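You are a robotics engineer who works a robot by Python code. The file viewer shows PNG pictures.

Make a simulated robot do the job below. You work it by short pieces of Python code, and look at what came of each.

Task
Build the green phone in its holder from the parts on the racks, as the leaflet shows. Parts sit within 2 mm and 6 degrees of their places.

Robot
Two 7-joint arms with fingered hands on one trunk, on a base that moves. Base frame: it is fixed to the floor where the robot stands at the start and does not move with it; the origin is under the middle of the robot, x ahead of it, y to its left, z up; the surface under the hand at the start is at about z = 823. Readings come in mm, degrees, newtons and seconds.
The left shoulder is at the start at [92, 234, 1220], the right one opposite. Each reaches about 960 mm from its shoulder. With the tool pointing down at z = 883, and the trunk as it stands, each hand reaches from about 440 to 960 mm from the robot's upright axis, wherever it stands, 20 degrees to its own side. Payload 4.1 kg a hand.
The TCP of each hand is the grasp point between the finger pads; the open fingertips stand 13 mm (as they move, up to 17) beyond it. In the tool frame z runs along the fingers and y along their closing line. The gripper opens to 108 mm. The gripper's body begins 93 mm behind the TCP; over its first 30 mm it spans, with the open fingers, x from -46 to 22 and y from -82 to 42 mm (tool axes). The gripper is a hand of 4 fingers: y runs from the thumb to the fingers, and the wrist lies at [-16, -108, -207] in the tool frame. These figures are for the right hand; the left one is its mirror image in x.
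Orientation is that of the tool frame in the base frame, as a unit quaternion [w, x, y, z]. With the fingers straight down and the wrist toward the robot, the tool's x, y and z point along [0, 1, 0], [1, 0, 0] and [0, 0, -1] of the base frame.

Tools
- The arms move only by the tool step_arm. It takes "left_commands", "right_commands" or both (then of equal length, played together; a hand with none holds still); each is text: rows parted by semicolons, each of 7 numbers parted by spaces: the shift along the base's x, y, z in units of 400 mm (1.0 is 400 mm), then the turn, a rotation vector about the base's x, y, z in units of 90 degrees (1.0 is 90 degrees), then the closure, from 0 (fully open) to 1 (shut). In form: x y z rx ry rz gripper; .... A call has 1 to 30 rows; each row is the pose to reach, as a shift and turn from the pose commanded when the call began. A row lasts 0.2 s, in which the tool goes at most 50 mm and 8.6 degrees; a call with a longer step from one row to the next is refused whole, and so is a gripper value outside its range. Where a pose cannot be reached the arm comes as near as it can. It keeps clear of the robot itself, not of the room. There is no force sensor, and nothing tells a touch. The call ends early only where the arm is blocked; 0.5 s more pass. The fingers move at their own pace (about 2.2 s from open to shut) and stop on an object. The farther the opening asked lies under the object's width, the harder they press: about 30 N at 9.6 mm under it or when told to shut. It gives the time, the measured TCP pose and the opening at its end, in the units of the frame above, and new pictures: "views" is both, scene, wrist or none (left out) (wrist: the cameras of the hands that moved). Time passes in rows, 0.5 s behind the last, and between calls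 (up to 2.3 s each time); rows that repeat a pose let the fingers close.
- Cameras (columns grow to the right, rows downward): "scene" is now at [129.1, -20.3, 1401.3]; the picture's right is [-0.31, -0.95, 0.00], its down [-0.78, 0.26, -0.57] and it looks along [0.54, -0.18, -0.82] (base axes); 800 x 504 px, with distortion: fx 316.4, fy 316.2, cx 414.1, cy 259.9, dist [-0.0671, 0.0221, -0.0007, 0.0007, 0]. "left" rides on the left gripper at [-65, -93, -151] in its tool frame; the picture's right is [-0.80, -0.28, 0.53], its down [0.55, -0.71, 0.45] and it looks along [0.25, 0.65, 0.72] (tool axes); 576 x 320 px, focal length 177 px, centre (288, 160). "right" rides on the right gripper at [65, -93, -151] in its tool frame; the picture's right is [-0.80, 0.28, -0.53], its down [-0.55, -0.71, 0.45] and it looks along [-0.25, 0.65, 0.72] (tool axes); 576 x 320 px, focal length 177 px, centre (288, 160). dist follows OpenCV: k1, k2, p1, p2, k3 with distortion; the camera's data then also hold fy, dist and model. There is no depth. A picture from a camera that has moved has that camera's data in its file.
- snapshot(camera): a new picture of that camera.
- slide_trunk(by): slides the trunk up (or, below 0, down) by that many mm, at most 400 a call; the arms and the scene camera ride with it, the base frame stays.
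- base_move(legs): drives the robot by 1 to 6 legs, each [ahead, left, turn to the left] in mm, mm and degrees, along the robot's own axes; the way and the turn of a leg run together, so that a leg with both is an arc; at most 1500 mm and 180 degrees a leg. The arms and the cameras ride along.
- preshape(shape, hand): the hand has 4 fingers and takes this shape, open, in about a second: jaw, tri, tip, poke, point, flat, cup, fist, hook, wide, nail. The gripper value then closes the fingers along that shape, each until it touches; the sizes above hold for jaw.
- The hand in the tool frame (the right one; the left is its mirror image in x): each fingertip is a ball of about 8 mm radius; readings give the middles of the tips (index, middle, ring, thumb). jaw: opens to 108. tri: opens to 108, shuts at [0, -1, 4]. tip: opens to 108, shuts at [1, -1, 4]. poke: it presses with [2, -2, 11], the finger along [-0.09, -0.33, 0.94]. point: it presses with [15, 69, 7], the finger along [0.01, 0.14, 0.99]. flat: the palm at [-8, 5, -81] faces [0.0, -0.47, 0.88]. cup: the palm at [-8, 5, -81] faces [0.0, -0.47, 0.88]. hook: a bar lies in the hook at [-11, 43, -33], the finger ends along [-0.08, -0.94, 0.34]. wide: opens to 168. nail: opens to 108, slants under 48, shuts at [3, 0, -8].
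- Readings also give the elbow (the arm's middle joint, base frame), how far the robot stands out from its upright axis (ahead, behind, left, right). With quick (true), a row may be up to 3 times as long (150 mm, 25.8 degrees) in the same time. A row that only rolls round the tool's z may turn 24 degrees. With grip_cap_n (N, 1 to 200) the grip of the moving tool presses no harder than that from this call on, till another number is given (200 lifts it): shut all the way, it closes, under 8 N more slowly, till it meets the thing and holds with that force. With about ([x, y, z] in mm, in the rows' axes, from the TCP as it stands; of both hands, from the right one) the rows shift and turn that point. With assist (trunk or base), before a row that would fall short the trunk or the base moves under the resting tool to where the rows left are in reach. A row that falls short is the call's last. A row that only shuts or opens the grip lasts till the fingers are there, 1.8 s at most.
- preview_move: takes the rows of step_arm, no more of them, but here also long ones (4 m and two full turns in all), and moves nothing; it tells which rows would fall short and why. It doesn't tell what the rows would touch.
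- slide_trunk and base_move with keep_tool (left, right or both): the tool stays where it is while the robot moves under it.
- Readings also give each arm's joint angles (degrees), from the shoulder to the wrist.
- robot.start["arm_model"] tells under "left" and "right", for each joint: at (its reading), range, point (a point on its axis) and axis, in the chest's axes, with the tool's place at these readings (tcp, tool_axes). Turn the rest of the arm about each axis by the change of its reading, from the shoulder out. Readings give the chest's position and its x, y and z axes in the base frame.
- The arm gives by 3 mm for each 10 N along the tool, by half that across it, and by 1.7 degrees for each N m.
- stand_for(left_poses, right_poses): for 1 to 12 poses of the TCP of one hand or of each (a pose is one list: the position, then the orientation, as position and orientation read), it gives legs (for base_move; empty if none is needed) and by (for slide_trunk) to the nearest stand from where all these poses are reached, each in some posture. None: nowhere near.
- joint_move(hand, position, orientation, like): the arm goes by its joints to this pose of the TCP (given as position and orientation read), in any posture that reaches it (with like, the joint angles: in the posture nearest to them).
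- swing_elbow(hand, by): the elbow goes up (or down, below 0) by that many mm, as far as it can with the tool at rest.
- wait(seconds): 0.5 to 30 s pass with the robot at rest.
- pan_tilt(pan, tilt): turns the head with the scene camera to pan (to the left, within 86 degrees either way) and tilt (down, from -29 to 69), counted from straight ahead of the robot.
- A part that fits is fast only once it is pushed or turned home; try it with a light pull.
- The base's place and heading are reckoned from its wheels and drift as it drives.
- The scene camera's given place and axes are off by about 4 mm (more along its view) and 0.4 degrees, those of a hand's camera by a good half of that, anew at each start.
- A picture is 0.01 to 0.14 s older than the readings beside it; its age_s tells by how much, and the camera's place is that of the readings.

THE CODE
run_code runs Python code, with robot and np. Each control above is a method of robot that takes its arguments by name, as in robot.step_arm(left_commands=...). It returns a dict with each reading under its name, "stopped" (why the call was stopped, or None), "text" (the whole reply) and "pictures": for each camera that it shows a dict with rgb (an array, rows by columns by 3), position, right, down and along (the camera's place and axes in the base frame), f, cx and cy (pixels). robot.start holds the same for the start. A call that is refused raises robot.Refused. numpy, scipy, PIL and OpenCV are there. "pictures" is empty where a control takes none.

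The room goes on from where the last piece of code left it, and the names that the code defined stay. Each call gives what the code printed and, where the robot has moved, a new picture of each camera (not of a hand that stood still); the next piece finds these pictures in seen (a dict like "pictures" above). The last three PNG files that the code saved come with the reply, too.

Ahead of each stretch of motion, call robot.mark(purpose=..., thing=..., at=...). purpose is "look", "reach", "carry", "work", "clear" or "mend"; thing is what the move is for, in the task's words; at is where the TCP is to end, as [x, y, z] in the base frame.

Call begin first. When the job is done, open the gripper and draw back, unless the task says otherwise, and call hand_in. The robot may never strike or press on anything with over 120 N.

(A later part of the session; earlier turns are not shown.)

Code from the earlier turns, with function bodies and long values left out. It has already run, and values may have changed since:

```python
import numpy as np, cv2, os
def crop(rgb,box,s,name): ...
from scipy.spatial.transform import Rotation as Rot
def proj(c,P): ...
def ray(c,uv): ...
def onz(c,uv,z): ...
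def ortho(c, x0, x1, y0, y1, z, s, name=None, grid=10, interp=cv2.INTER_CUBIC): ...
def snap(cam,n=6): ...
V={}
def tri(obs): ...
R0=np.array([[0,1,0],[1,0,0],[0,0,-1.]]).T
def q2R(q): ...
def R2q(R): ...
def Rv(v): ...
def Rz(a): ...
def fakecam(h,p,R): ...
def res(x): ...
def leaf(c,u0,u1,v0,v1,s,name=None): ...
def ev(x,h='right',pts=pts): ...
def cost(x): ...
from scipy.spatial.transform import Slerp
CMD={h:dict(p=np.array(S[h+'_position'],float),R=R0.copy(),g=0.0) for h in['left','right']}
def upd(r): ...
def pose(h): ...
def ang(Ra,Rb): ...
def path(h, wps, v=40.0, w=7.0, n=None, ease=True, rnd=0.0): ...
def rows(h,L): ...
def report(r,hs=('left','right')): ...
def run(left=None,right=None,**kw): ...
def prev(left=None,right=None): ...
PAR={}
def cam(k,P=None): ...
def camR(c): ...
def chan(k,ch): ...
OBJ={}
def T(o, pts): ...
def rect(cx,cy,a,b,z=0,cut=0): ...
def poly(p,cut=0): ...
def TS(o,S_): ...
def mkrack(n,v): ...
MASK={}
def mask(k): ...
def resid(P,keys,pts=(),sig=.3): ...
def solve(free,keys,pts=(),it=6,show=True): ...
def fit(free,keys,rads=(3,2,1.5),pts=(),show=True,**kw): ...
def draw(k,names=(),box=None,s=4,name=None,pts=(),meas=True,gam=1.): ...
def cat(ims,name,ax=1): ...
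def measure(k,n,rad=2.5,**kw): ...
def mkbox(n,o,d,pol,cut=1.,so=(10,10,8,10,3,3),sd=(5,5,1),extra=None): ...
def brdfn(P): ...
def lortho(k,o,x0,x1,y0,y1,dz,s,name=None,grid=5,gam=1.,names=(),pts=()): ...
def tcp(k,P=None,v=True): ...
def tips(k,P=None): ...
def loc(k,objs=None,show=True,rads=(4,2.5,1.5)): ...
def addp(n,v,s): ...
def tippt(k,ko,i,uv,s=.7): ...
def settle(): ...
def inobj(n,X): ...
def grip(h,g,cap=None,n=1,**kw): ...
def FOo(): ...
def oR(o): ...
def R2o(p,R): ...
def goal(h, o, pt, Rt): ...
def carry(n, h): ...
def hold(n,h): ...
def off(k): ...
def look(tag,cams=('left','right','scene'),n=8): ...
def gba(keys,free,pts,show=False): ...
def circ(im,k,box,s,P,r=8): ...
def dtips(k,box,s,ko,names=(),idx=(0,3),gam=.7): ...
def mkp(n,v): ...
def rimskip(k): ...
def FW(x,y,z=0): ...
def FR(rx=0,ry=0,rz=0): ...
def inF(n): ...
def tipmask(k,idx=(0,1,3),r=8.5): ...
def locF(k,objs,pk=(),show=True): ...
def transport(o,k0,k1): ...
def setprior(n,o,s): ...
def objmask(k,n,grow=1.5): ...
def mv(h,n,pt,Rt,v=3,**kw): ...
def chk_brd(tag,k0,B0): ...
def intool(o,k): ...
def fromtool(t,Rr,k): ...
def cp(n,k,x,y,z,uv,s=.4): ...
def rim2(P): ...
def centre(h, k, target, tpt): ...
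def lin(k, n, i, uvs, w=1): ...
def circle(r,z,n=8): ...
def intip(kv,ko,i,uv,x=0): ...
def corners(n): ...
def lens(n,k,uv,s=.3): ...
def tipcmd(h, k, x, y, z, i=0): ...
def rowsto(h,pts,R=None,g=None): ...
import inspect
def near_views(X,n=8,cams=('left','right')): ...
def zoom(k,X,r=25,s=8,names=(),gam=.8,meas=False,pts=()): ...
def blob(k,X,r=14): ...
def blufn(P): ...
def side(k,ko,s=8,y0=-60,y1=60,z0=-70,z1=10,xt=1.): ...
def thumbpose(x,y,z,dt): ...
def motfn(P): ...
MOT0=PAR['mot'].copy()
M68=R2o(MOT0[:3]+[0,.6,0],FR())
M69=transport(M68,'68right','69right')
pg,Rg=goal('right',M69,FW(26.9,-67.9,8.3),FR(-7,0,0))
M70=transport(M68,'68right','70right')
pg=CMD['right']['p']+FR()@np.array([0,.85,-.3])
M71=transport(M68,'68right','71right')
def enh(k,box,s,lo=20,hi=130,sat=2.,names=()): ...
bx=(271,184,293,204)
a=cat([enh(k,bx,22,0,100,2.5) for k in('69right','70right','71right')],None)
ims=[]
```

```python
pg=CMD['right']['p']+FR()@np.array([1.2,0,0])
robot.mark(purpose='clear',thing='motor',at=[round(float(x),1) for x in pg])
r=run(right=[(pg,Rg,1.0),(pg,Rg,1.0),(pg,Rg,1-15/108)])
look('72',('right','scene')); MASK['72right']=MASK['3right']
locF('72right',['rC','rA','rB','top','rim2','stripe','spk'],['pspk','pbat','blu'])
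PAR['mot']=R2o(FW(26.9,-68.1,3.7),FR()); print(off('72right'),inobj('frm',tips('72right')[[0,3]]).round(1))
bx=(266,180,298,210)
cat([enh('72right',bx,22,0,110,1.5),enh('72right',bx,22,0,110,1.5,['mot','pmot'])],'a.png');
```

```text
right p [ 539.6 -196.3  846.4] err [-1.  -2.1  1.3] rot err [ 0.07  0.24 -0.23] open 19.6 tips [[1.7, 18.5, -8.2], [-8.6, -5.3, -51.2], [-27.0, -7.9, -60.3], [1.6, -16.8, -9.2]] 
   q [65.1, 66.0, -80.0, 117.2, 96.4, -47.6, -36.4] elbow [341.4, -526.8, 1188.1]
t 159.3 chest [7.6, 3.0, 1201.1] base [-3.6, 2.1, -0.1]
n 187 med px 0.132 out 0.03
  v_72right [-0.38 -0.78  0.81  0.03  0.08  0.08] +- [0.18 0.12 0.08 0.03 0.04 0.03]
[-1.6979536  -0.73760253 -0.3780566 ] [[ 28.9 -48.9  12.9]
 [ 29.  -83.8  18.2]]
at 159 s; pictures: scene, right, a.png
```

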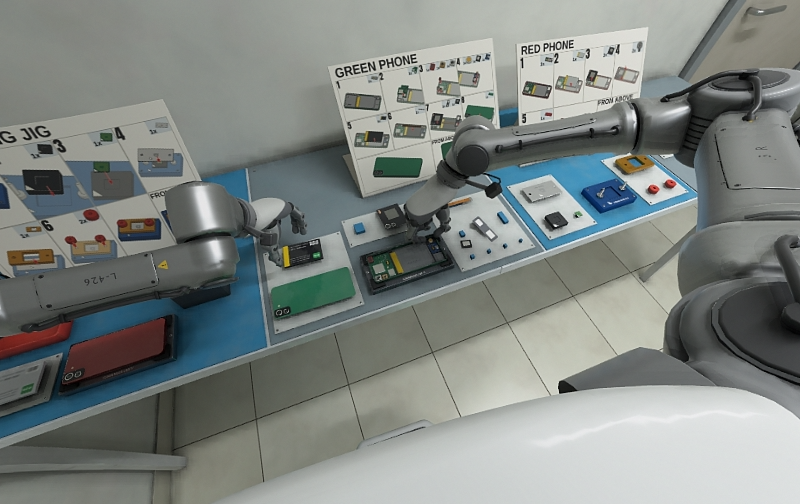

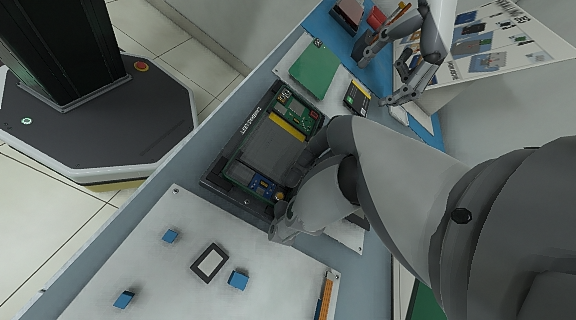

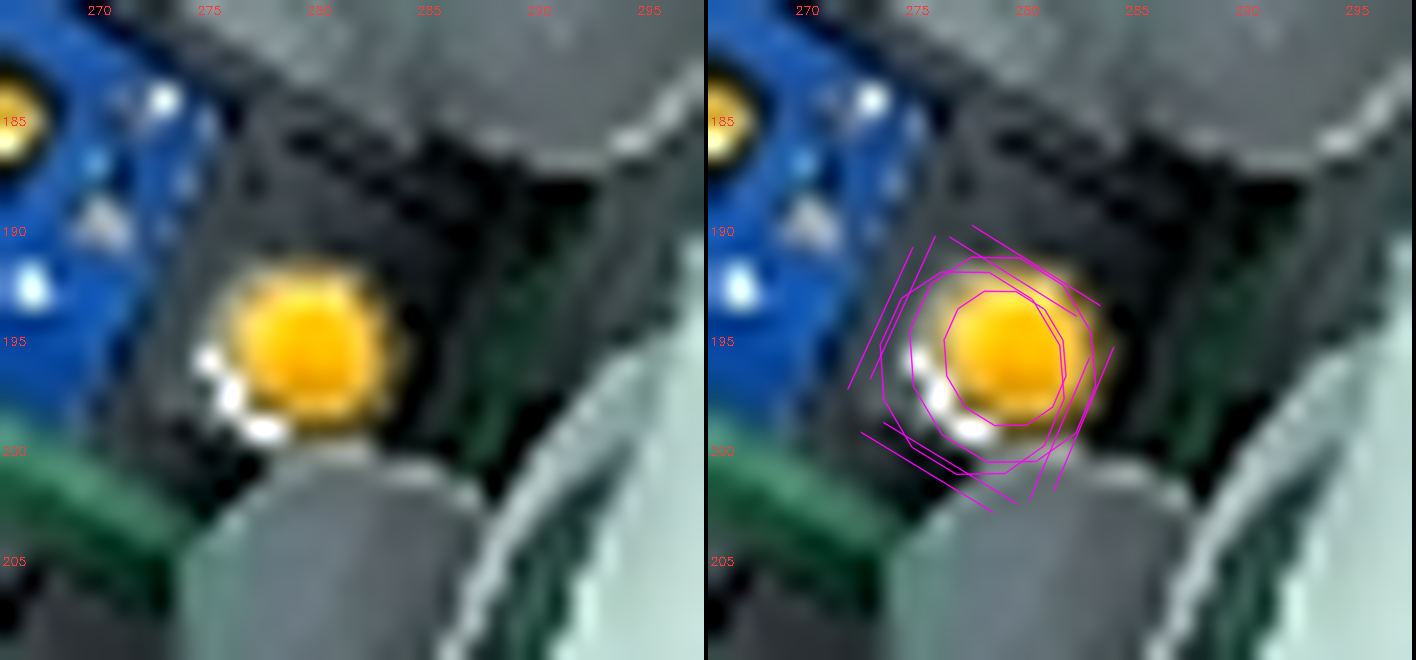

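```python
MASK['72right']=[[(273.5,206),(279,200.7),(287,202),(292,197),(297,180),(305,140),(330,112),(365,114),(470,165),(576,140),(576,320),(425,320),(420,280),(365,212),(325,240),(290,250),(267,245),(268,220),(272,212)],[(284,184),(283,176),(290,165),(305,140),(305,175),(294,187),(288,187)]]
def ell(k,X,r=8):
    c=cam(k); u,v=proj(c,np.array(X,float))[0].round().astype(int); y=chan(k,'y')[v-r:v+r+1,u-r:u+r+1]
    y=cv2.resize(y.astype(np.float32),None,fx=8,fy=8,interpolation=cv2.INTER_CUBIC); lo=np.median(y); w=(y>lo+.5*(np.percentile(y,97)-lo))
    yy,xx=np.nonzero(w); xx=(xx+.5)/8-.5+u-r; yy=(yy+.5)/8-.5+v-r; C=np.cov(xx,yy); e,E=np.linalg.eigh(C)
    return np.round([xx.mean(),yy.mean(),*(2*np.sqrt(e)),np.degrees(np.arctan2(E[1,1],E[0,1]))%180],2)
def ellm(k,o):
    t=np.linspace(0,2*np.pi,64,endpoint=False); uv=proj(cam(k),T(o,np.c_[3.3*np.cos(t),3.3*np.sin(t),0*t])); e,E=np.linalg.eigh(np.cov(uv.T,bias=True))
    return np.round([*uv.mean(0),*np.sqrt(2*e),np.degrees(np.arctan2(E[1,1],E[0,1]))%180],2)
for k in('66right','67right'): print(k,ell(k,MOT0[:3]),ellm(k,MOT0))
print('now',ell('72right',PAR['mot'][:3]))
for nm,o in dict(flat=R2o(FW(26.9,-67.6,3.9),FR()),ywall=R2o(FW(26.9,-68,5),FR(14,0,0)),xwall=R2o(FW(26.9,-68.1,5),FR(0,-14,0)),ny=R2o(FW(26.9,-68,5),FR(-14,0,0)),nx=R2o(FW(26.9,-68.1,5),FR(0,14,0))).items(): print(nm,ellm('72right',o))
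cat([zoom('67right',MOT0[:3],12,28,gam=.8),zoom('72right',PAR['mot'][:3],12,28,gam=.8)],'a.png');
```

```text
66right [278.57 198.81   2.73   3.23  68.83] [278.54 198.75   2.55   3.1   63.6 ]
67right [283.05 195.42   2.72   3.31  62.27] [283.08 195.51   2.6    3.24  62.39]
now [279.61 195.35   2.95   3.2   42.3 ]
flat [279.27 195.34   2.73   3.16  70.78]
ywall [279.61 195.45   2.93   3.2   95.21]
xwall [279.57 195.54   2.93   3.15  45.12]
ny [279.6  195.46   2.38   3.16  55.62]
nx [279.57 195.54   2.42   3.19  85.31]
at 159 s; pictures: a.png
```

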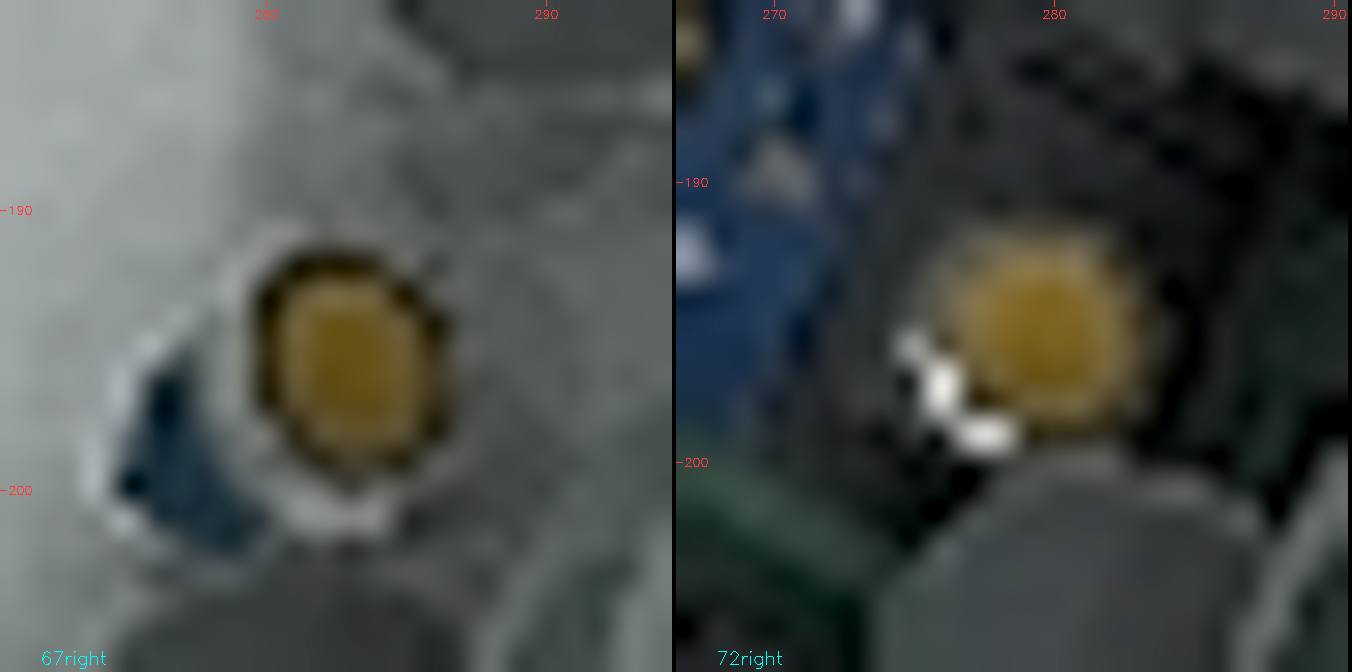

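```python
cat([lortho(k,PAR['frm'],-60,60,-190,-70,-2,6,gam=.7,grid=10) for k in('59right','72right')],'a.png')
print(inF('spk'))
Rs=Rz(78.4)@R0; ps_=np.r_[PAR['spk'][:2],826.3]-Rs@np.array([2.2,-.2,0])
for nm,t in dict(itip=[2,25,-8],ijoint=[5,44,-15.5],iback=[5,52,-15.5],ipip=[8,58,-38],tjoint=[-4,-48,-16]).items(): print(nm,inobj('frm',ps_+Rs@np.array(t,float)).round(1))
```

```text
[  -0.99 -145.21   -9.24  -14.97    0.      0.  ]
itip [[   5.7 -120.9   -3.5]]
ijoint [[   7.7 -101.8    4. ]]
iback [[  9.8 -94.1   4. ]]
ipip [[  8.4 -87.5  26.5]]
tjoint [[  -7.3 -193.     4.5]]
at 159 s; pictures: a.png
```

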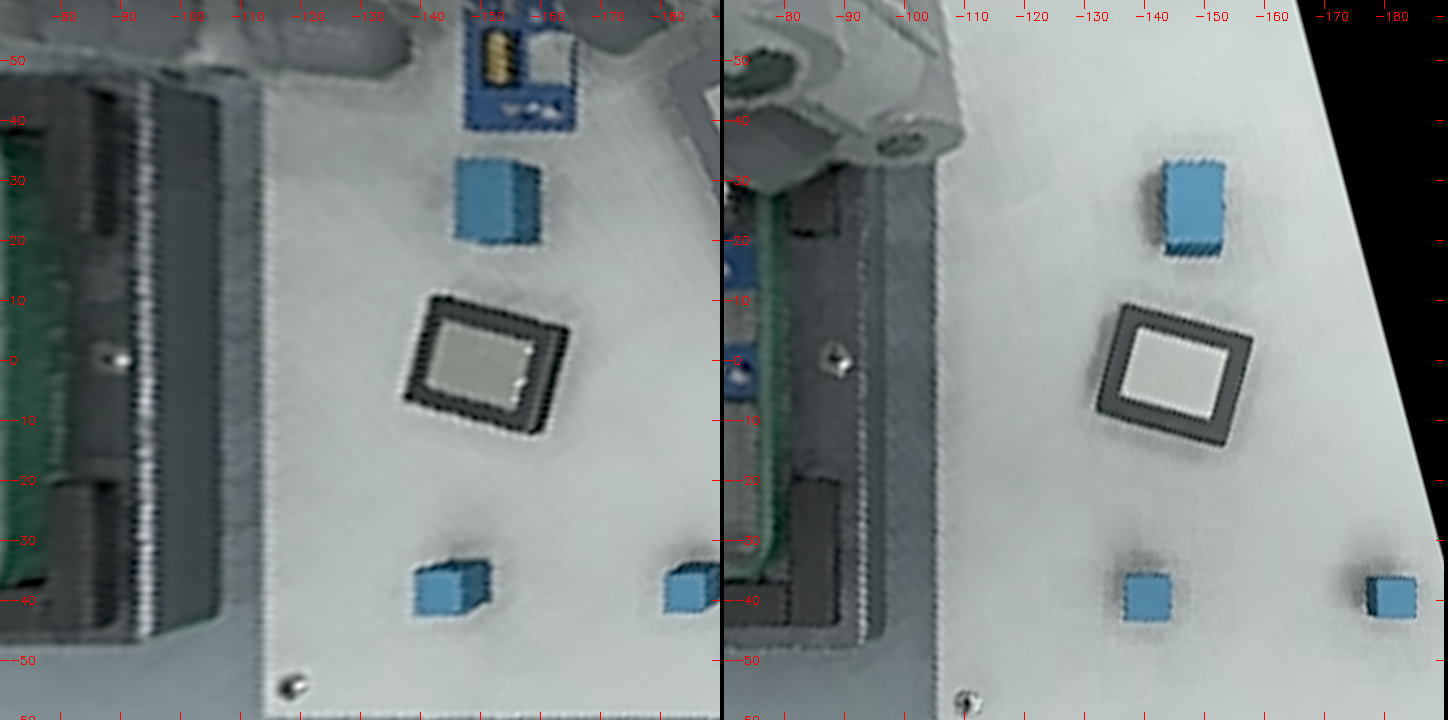

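```python
SPK0=PAR['spk'].copy()
pm=np.r_[SPK0[:2],826.6]-Rs@np.array([2.2,-.2,0])+[1.8,1.2,0]
robot.mark(purpose='reach',thing='speaker',at=[round(float(x),1) for x in pm])
p0=CMD['right']['p']; g_=1-27/108
L=path('right',[(p0+[0,0,15],None,None,10),(pm+[1,3,31],Rs,g_,25),(pm+[0,0,11],Rs,g_,10)],w=5,rnd=.7)
r=run(right=L)
look('73',('right','scene')); MASK['73right']=MASK['72right']
locF('73right',['rC','rA','top','rim2','stripe','spk','brk'],['pspk','pbat'])
print(off('73right'),intool(SPK0,'73right')[0],inobj('frm',tips('73right')[[0,3]]).round(1))
cat([zoom('73right',SPK0[:3],30,12,[],pts=tips('73right')[[0,3]]),zoom('73right',FW(20,-68,0),30,12,['mot'],gam=.6),],'a.png')
cat([zoom('73scene',FW(26,-68,0),14,24,[],gam=.6),zoom('73scene',FW(26,-68,0),14,24,['mot'],gam=.6)],'b.png');
```

```text
right p [ 514.  -272.3  837. ] err [-2.   0.4 -0.6] rot err [-0.08  0.35  0.01] open 26.0 tips [[2.4, 21.8, -6.2], [-9.1, -4.0, -51.1], [-26.9, -6.4, -59.9], [-0.2, -21.6, -9.1]] 
   q [56.3, 79.5, -78.2, 121.2, 99.8, -35.0, -37.1] elbow [263.6, -579.1, 1202.5]
t 161.5 chest [7.7, 2.8, 1200.9] base [-3.6, 2.1, -0.1]
n 161 med px 0.129 out 0.01
  v_73right [-0.09  1.   -0.14 -0.06 -0.05 -0.07] +- [0.17 0.12 0.09 0.03 0.04 0.03]
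[-3.00603131 -0.50949757 -1.82302772] [ 0.83717576 -0.61338254  7.2665667 ] [[   3.3 -123.1    4.2]
 [  -5.3 -165.7    7.2]]
at 162 s; pictures: scene, right, a.png, b.png
```

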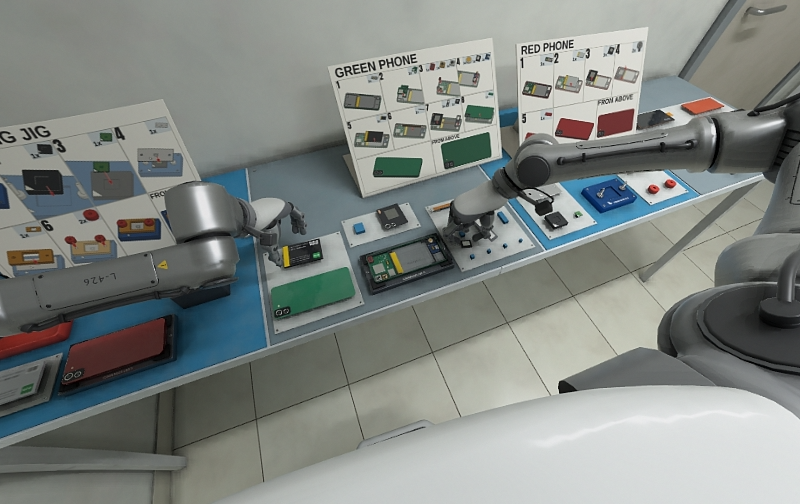

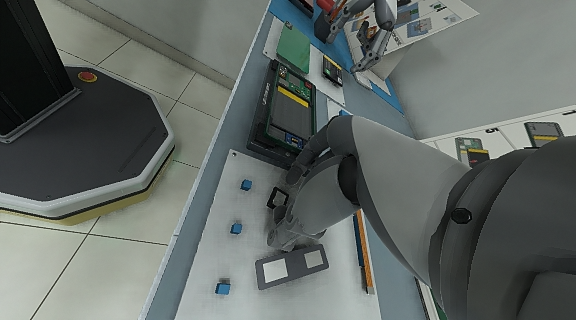

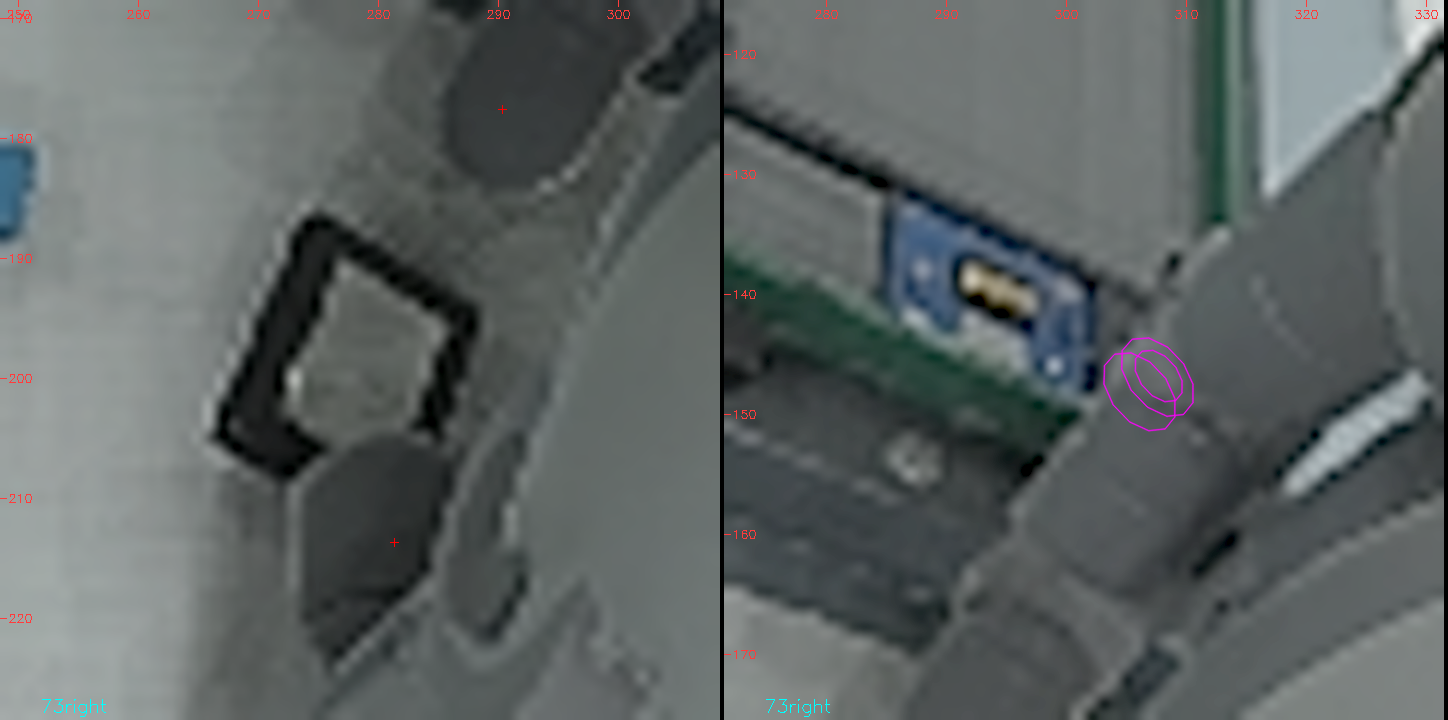

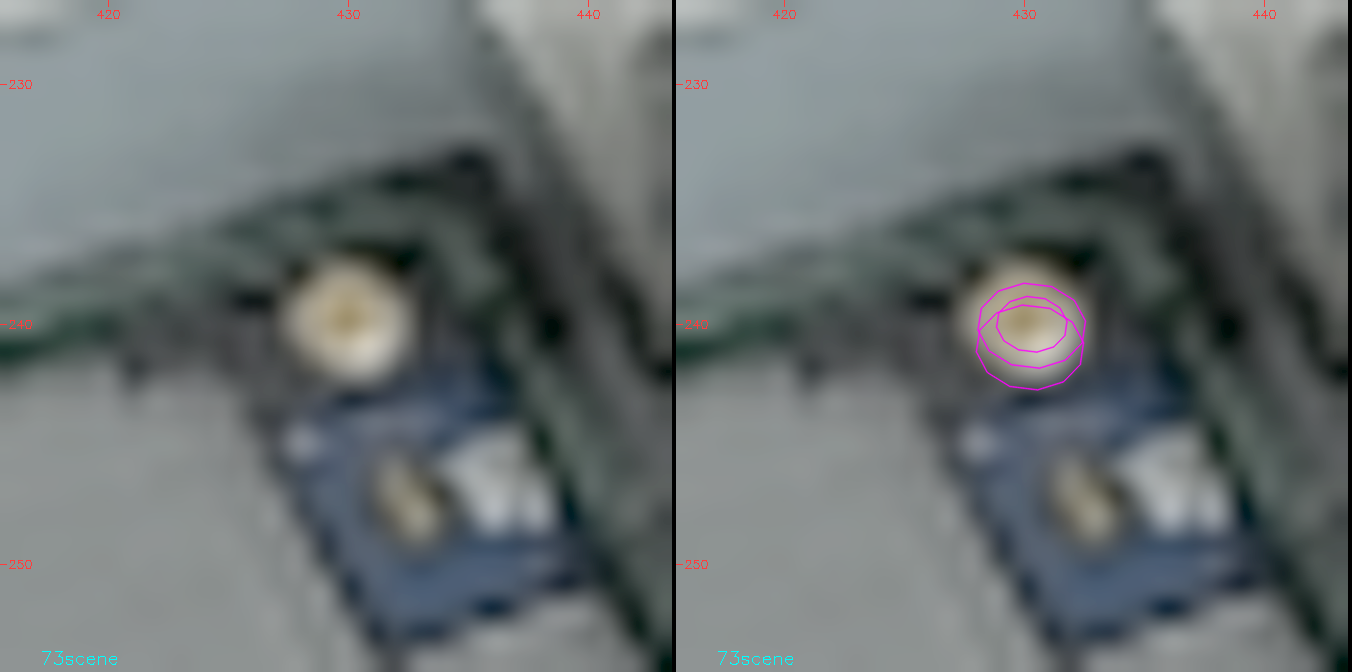

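```python
pc=centre('right','73right',SPK0[:3],[2.2,-.2,-2.2]); print(pc,CMD['right']['p'])
r=run(right=rowsto('right',[pc+[0,0,z] for z in (6.5,3.2,1.1,0)]))
look('74',('right',)); MASK['74right']=MASK['72right']
locF('74right',['rC','rA','top','rim2','stripe','spk','brk'],['pspk','pbat'])
print(off('74right'),intool(SPK0,'74right')[0],inobj('spk',tips('74right')[[0,3]]).round(1))
cat([zoom('74right',SPK0[:3],30,12,['spk'],pts=tips('74right')[[0,3]])],'a.png');
```

```text
[ 517.14509482 -273.41562036  828.12653878] [ 515.9528058  -272.72566413  837.6       ]
right p [ 514.2 -275.   827.6] err [-2.9 -1.6 -0.5] rot err [-0.08  0.35  0.12] open 26.1 tips [[2.4, 21.8, -6.2], [-9.1, -4.0, -51.1], [-26.9, -6.4, -59.9], [-0.2, -21.6, -9.1]] 
   q [55.5, 78.6, -78.3, 120.0, 99.7, -34.8, -38.0] elbow [263.7, -574.1, 1198.2]
t 162.7 chest [7.7, 2.8, 1200.9] base [-3.6, 2.1, -0.1]
n 165 med px 0.126 out 0.01
  v_74right [-0.72  0.21 -0.34 -0.08  0.01  0.03] +- [0.16 0.12 0.08 0.03 0.04 0.03]
[-2.25782679 -1.1119349  -1.67034737] [ 3.05305838  0.24562415 -2.04189796] [[  0.6  21.6   4.1]
 [  3.4 -21.8   7.1]]
at 163 s; pictures: scene, right, a.png
```

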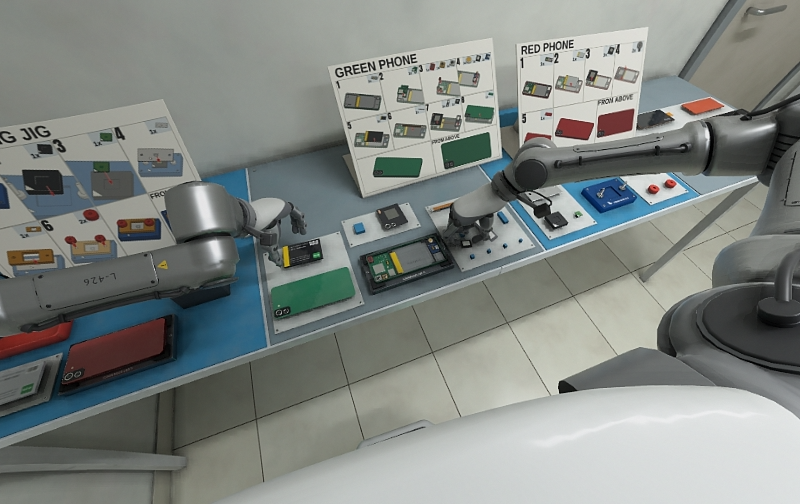

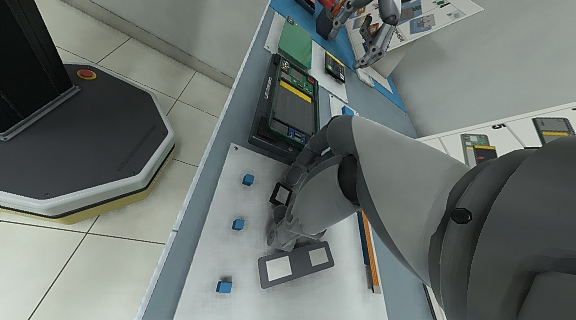

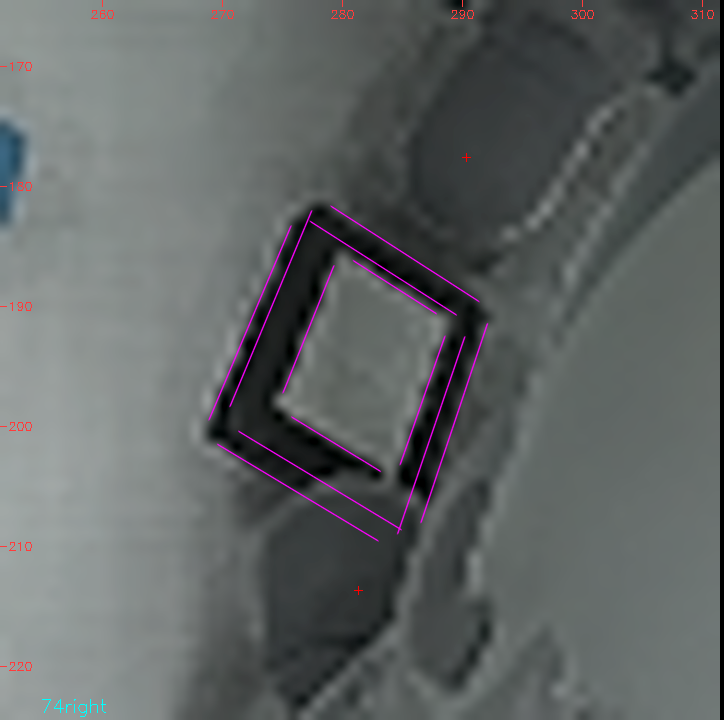

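```python
pc=CMD['right']['p']+[-.5,0,-.4]
r=run(right=[(pc,Rs,1.0),(pc,Rs,1.0)],grip_cap_n=5)
look('75',('right',))
MS=[[(274,207),(279,198),(288,199),(292,192),(297,180),(305,140),(330,112),(365,114),(470,165),(576,140),(576,320),(425,320),(420,280),(365,212),(325,240),(290,250),(267,245),(268,220),(272,212)],[(283,184),(282,178),(290,165),(305,140),(305,175),(294,190),(288,189)]]
MASK['75right']=MS
locF('75right',['rC','rA','top','rim2','stripe','brk'],['pspk','pbat'])
setprior('spk',SPK0,[2,2,.2,5,1.5,1.5]); fit(['spk'],[('75right','spk')],rads=(2,1.5,1.2),chunk=3,thr=2); S75=PAR['spk'].copy()
print(off('75right'),intool(S75,'75right')[0],inobj('spk',tips('75right')[[0,3]]).round(1))
cat([zoom('75right',SPK0[:3],22,16,[],gam=.6),zoom('75right',SPK0[:3],22,16,['spk'],gam=.6,meas=True)],'a.png');
```

```text
right p [ 514.  -274.5  829.7] err [-2.6 -1.1  2. ] rot err [-0.08  0.35  0.01] open 15.3 tips [[2.1, 16.0, -7.2], [-9.0, -2.6, -58.4], [-27.4, -6.8, -67.0], [0.9, -17.2, -8.4]] 
   q [55.6, 78.7, -78.3, 120.2, 99.7, -34.8, -37.9] elbow [264.7, -576.1, 1195.8]
t 164.2 chest [7.6, 2.8, 1200.9] base [-3.6, 2.1, -0.1]
n 152 med px 0.134 out 0.01
  v_75right [-0.84  0.09  0.49 -0.09 -0.07  0.04] +- [0.16 0.12 0.08 0.03 0.04 0.03]
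n 19 med px 0.05 out 0.0
  spk [ 511.49 -273.35  828.51   -8.01   -0.43   -0.38] +- [0.13 0.21 0.2  1.   1.24 1.25]
[-1.89742777 -1.04882547  0.11373533] [ 3.41874978  0.4386873  -0.646859  ] [[  2.3  15.4   6.6]
 [  1.5 -17.8   7.6]]
at 164 s; pictures: scene, right, a.png
```

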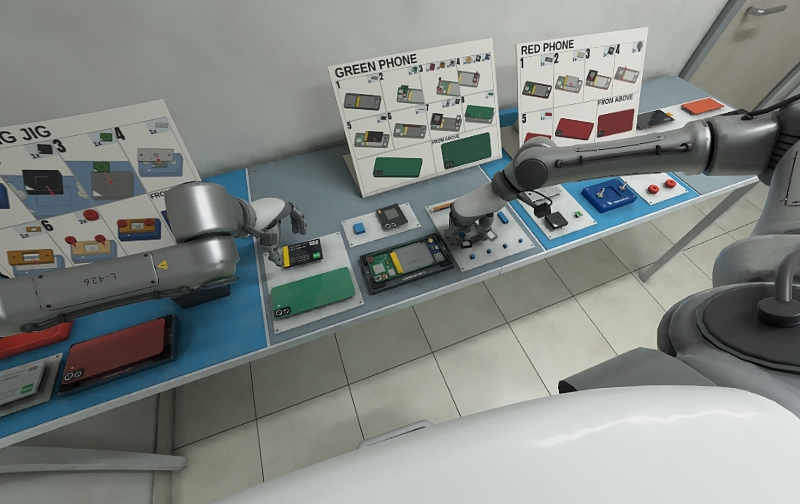

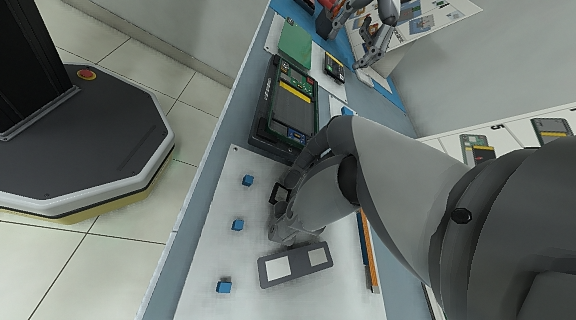

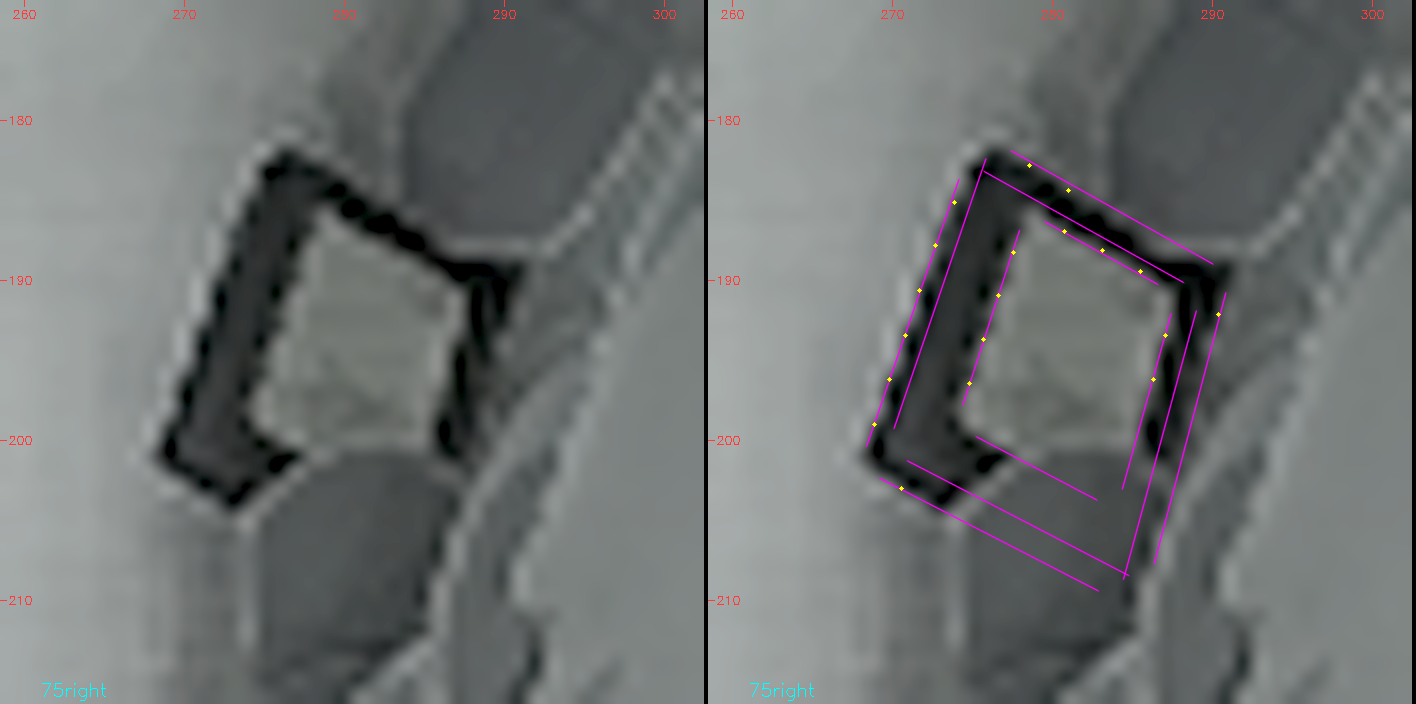

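```python
RS=FR(0,8,-90)
pg,Rg=goal('right',S75,FW(-19.45,-68.1,7.7+5),RS); print(pg)
robot.mark(purpose='carry',thing='speaker',at=[round(float(x),1) for x in pg-[0,0,5]])
p0=CMD['right']['p']
L=rowsto('right',[p0+[0,0,z] for z in (4,11,19,27)])
sv=dict(CMD['right']); CMD['right']=dict(p=L[-1][0],R=L[-1][1],g=1.0)
Rmid=Slerp([0,1],Rot.from_matrix([Rs,Rg]))(.85).as_matrix()
L+=path('right',[(pg+[2,-8,12],Rmid,1.,24),(pg,Rg,1.,9)],w=7.6,rnd=.7); CMD['right']=sv
print(len(L),[l[0].round(0).tolist() for l in L]); prev(right=L)
```

```text
[ 490.38995579 -200.14278415  849.74477231]
16 [[517.0, -273.0, 832.0], [517.0, -273.0, 839.0], [517.0, -273.0, 847.0], [517.0, -273.0, 855.0], [515.0, -269.0, 855.0], [512.0, -262.0, 856.0], [510.0, -255.0, 857.0], [507.0, -248.0, 857.0], [504.0, -240.0, 858.0], [502.0, -233.0, 859.0], [499.0, -226.0, 860.0], [496.0, -219.0, 861.0], [494.0, -212.0, 861.0], [492.0, -206.0, 858.0], [491.0, -202.0, 852.0], [490.0, -200.0, 850.0]]
every row is in reach
right fingertips at the last pose, as now bent (base frame): [[505.0, -199.0, 855.0], [493.0, -210.0, 909.0], [490.0, -228.0, 918.0], [473.0, -200.0, 860.0]]
at 164 s; pictures: scene
```

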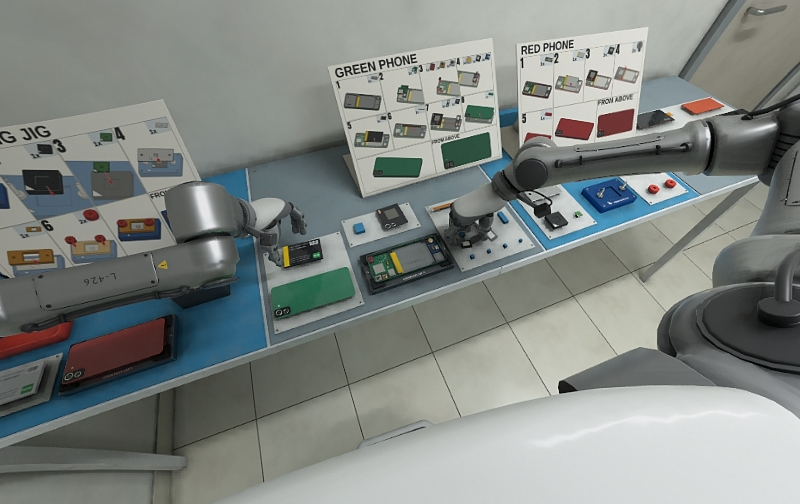

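```python
r=run(right=L)
look('76',('right','scene')); MASK['76right']=MS
locF('76right',['rC','rA','rB','top','rim2','stripe','brk'],['pbat','blu'])
S76=transport(S75,'75right','76right'); PAR['spk']=S76.copy(); print(inF('spk'),off('76right'),inobj('frm',tips('76right')[[0,3]]).round(1))
cat([draw('75right',['spk'][:0],(260,172,304,216),16,gam=.6),draw('76right',[],(260,172,304,216),16,gam=.5)],'a.png')
draw('76right',['spk','pspk','blu','rim2','pbat','stripe'],(200,90,350,240),7,'b.png',gam=.55,meas=False);
```

```text
right p [ 488.1 -200.6  850.9] err [-2.3 -0.5  1.2] rot err [-0.08  0.21  0.04] open 14.9 tips [[2.1, 16.0, -7.2], [-9.3, -3.8, -61.1], [-27.3, -5.8, -68.8], [0.5, -16.4, -7.8]] 
   q [42.3, 62.8, -69.9, 140.0, 28.5, -83.9, 87.7] elbow [287.7, -541.5, 1081.7]
t 167.9 chest [8.2, 2.2, 1198.0] base [-3.6, 2.1, -0.1]
n 217 med px 0.095 out 0.01
  v_76right [-0.08  0.26  1.34  0.03  0.14  0.05] +- [0.17 0.11 0.07 0.03 0.04 0.02]
[-19.54 -66.63  13.04 -90.16  -8.01  -0.19] [-2.07647869  0.41200788  0.45525216] [[ -3.4 -69.   17.4]
 [-35.4 -68.5  22.4]]
at 168 s; pictures: scene, right, a.png, b.png
```

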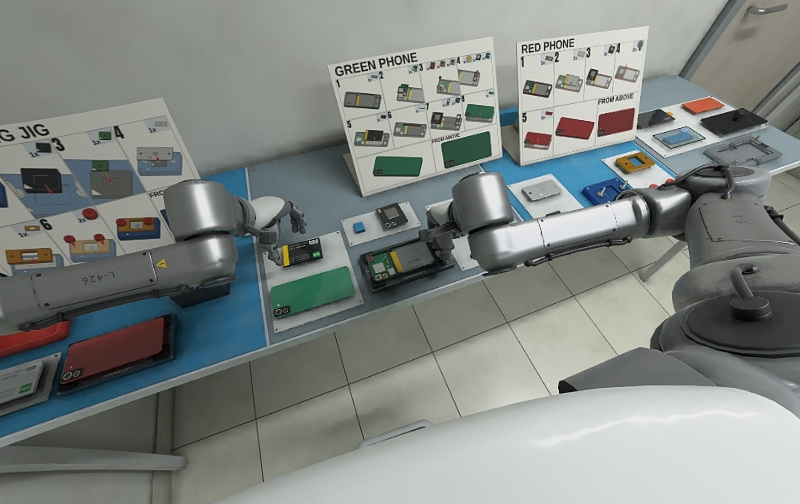

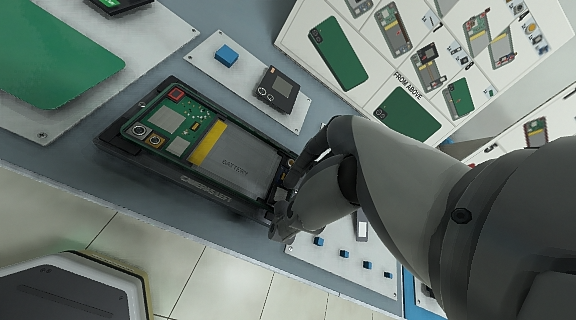

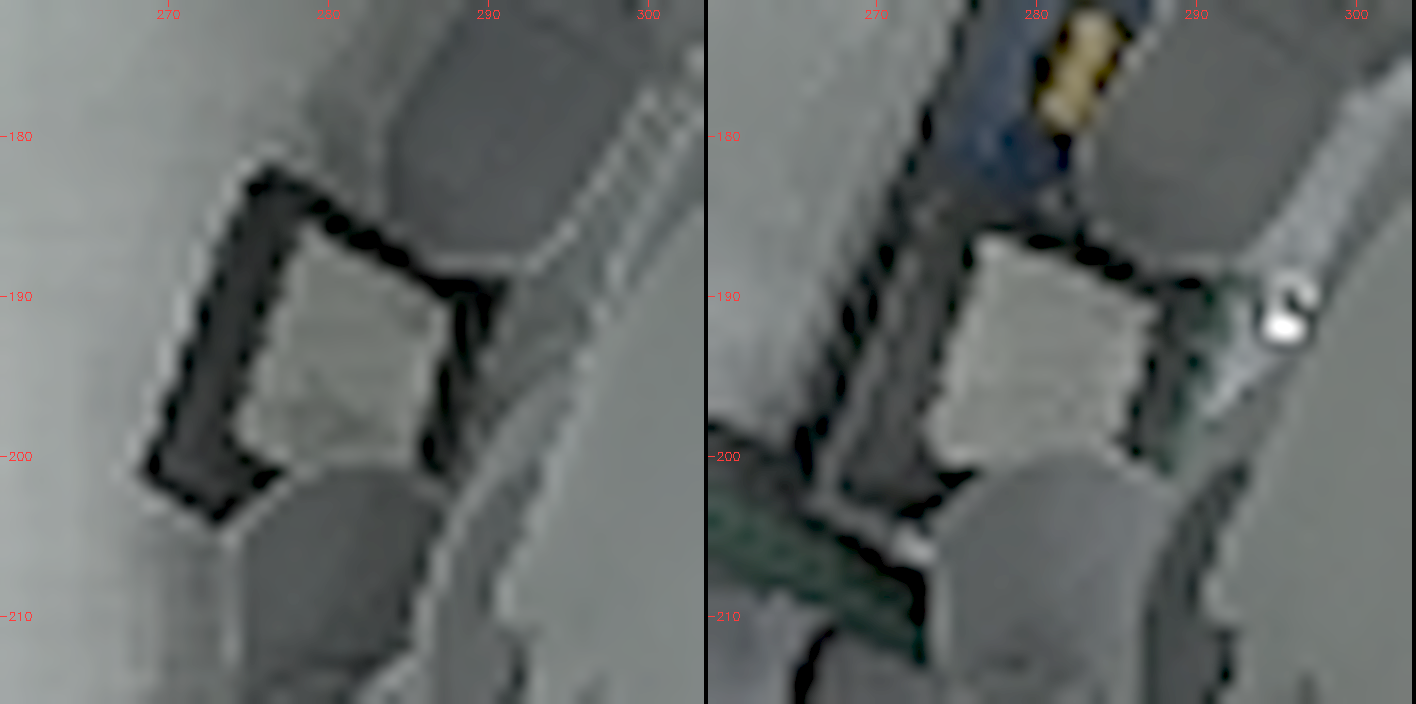

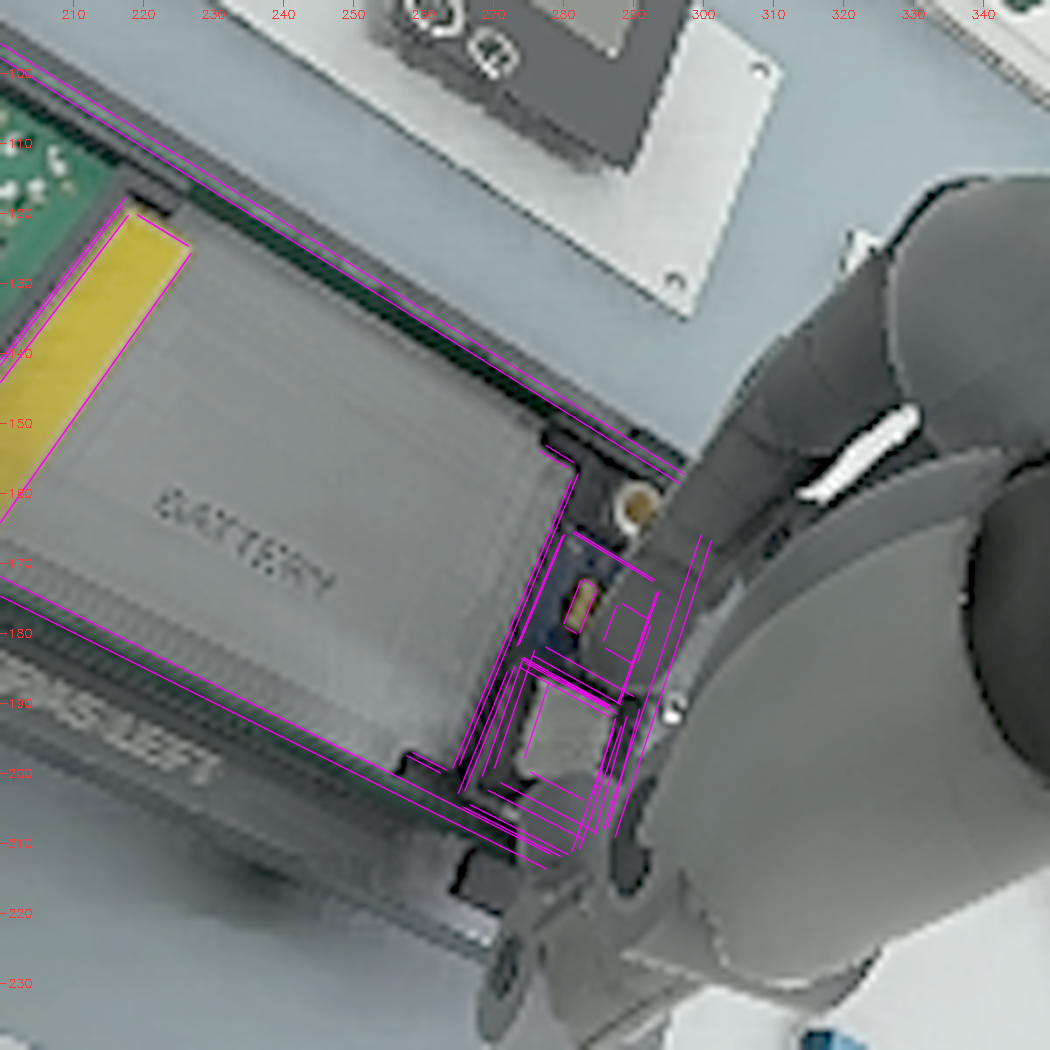

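```python
bx=(262,176,298,212)
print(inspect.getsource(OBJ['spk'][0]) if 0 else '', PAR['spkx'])
# plate-only model
def spkp(P): return OBJ['spk'][0](P)[8:]
OBJ['spkp']=(spkp,[('L',1)]*4)
MASK['76right']=[[(274,207),(279,199),(285,199),(289,201),(292,192),(297,180),(305,140),(330,112),(365,114),(470,165),(576,140),(576,320),(425,320),(420,280),(365,212),(325,240),(290,250),(267,245),(268,220),(272,212)],[(283,184),(282,178),(290,165),(305,140),(305,175),(294,188),(288,188)]]
ims=[]
setprior('spk',S75,[1,1,.2,4,1,1]); MASK['75right']=MASK['76right']; fit(['spk'],[('75right','spkp')],rads=(2,1.5,1.2),chunk=2.5,thr=2); ims.append(enh('75right',bx,18,0,140,1,['spk']))
setprior('spk',S76,[1.5,1,.7,6,4,15]); fit(['spk'],[('76right','spkp')],rads=(2,1.5,1.2),chunk=2.5,thr=2); print(inF('spk'),corners('spk').tolist(),intool(PAR['spk'],'76right')[0])
ims.append(enh('76right',bx,18,0,100,1,['spk'])); ims.append(enh('76right',bx,18,0,70,1,[]))
cat(ims,'a.png');
```

```text
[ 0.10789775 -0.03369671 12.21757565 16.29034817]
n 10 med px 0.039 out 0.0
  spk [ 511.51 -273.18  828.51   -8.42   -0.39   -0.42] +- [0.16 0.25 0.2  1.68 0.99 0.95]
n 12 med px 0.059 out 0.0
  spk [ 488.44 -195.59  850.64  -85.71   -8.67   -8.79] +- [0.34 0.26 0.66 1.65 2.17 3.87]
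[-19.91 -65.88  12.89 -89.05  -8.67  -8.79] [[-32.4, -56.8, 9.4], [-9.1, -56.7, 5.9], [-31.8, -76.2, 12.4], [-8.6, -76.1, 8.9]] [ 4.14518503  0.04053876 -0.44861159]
at 168 s; pictures: a.png
```

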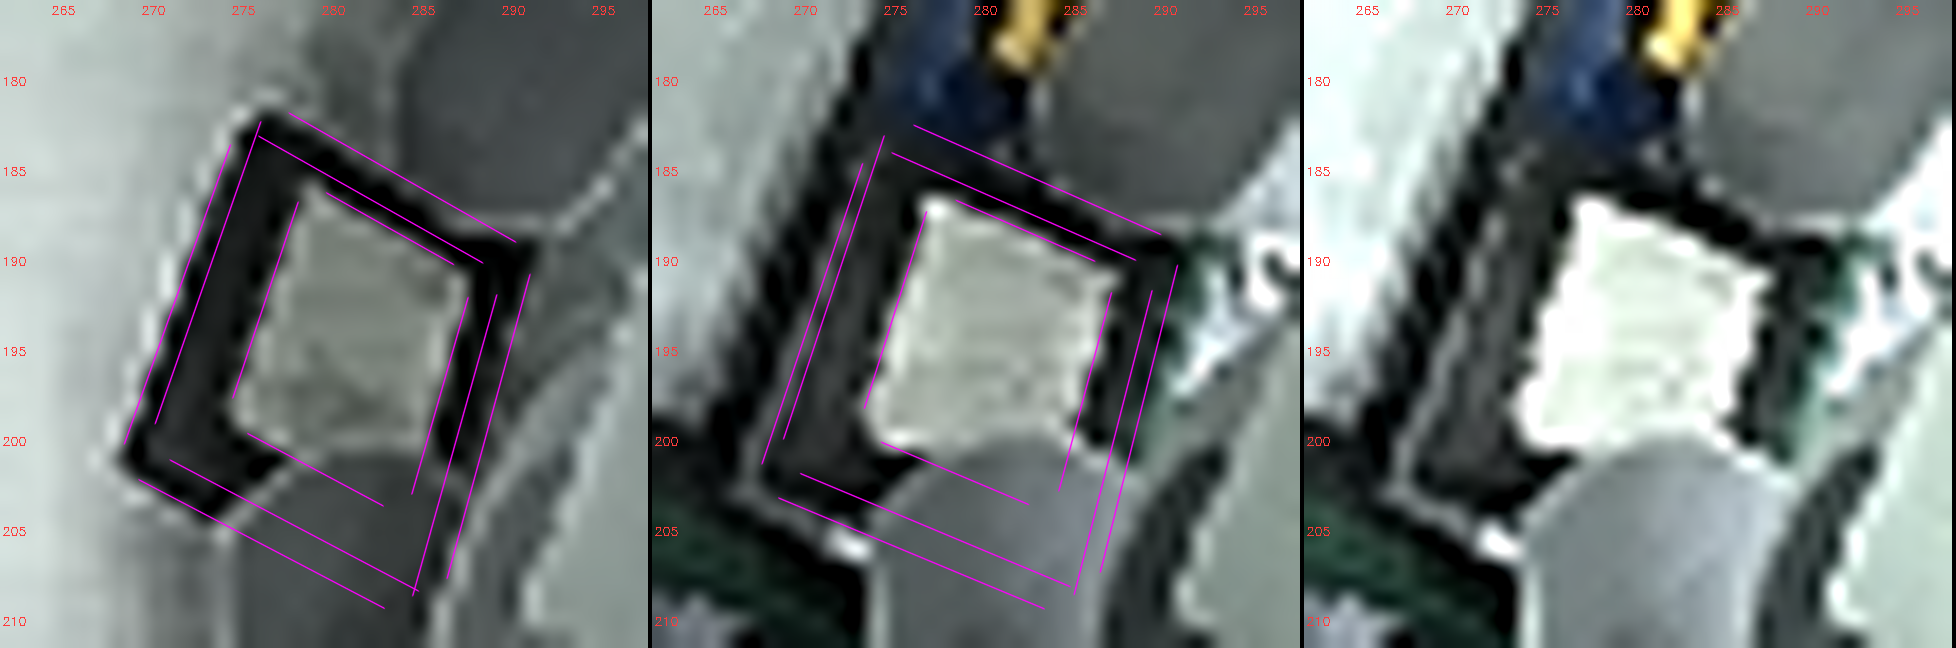

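```python
S76=PAR['spk'].copy()
pg=CMD['right']['p']+FR()@np.array([.4,-1.85,-3.0]); Rg=Rz(-.6)@CMD['right']['R']; p0=CMD['right']['p']
r=run(right=[(pg+[0,0,2],Rg,1.),(pg+[0,0,.6],Rg,1.),(pg,Rg,1.)])
look('77',('right',)); MASK['77right']=MASK['76right']
locF('77right',['rC','rA','rB','top','rim2','stripe','brk'],['pbat','blu'])
setprior('spk',transport(S76,'76right','77right'),[1,.7,.5,4,3,10]); print(inF('spk'))
fit(['spk'],[('77right','spkp')],rads=(2,1.5,1.2),chunk=2.5,thr=2); S77=PAR['spk'].copy(); print(inF('spk'),corners('spk').tolist(),intool(S77,'77right')[0],off('77right'),inobj('frm',tips('77right')[[0,3]]).round(1))
cat([enh('77right',bx,18,0,100,1,['spk']),enh('77right',bx,18,0,70,1,[]),enh('77right',bx,18,0,70,1,['pspk'])],'a.png');
```

```text
right p [ 488.3 -202.7  847.8] err [-2.6 -0.7  1.1] rot err [-0.11  0.05  0.15] open 14.7 tips [[2.1, 16.0, -7.2], [-9.3, -3.8, -61.1], [-27.3, -5.8, -68.8], [1.8, -17.4, -7.8]] 
   q [41.9, 62.8, -70.0, 139.8, 28.1, -84.0, 88.0] elbow [286.1, -542.4, 1079.2]
t 168.8 chest [8.0, 2.3, 1198.0] base [-3.6, 2.1, -0.1]
n 217 med px 0.103 out 0.01
  v_77right [-0.24 -0.21 -0.25  0.01  0.07  0.  ] +- [0.16 0.11 0.07 0.03 0.03 0.02]
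[-19.95 -67.08  10.37 -89.56  -8.64  -8.97]
n 12 med px 0.073 out 0.0
  spk [ 488.14 -196.54  848.05  -86.94   -7.85  -14.57] +- [0.27 0.2  0.47 1.54 2.05 4.95]
[-20.26 -66.81  10.3  -90.29  -7.85 -14.57] [[-32.6, -58.0, 5.8], [-9.3, -58.5, 2.6], [-32.3, -77.0, 10.7], [-9.0, -77.5, 7.5]] [ 4.39549986 -0.27288737 -0.32759918] [-2.59532018  1.03106405  0.95362404] [[ -3.4 -70.3  14.9]
 [-36.4 -68.2  20. ]]
at 169 s; pictures: scene, a.png
```

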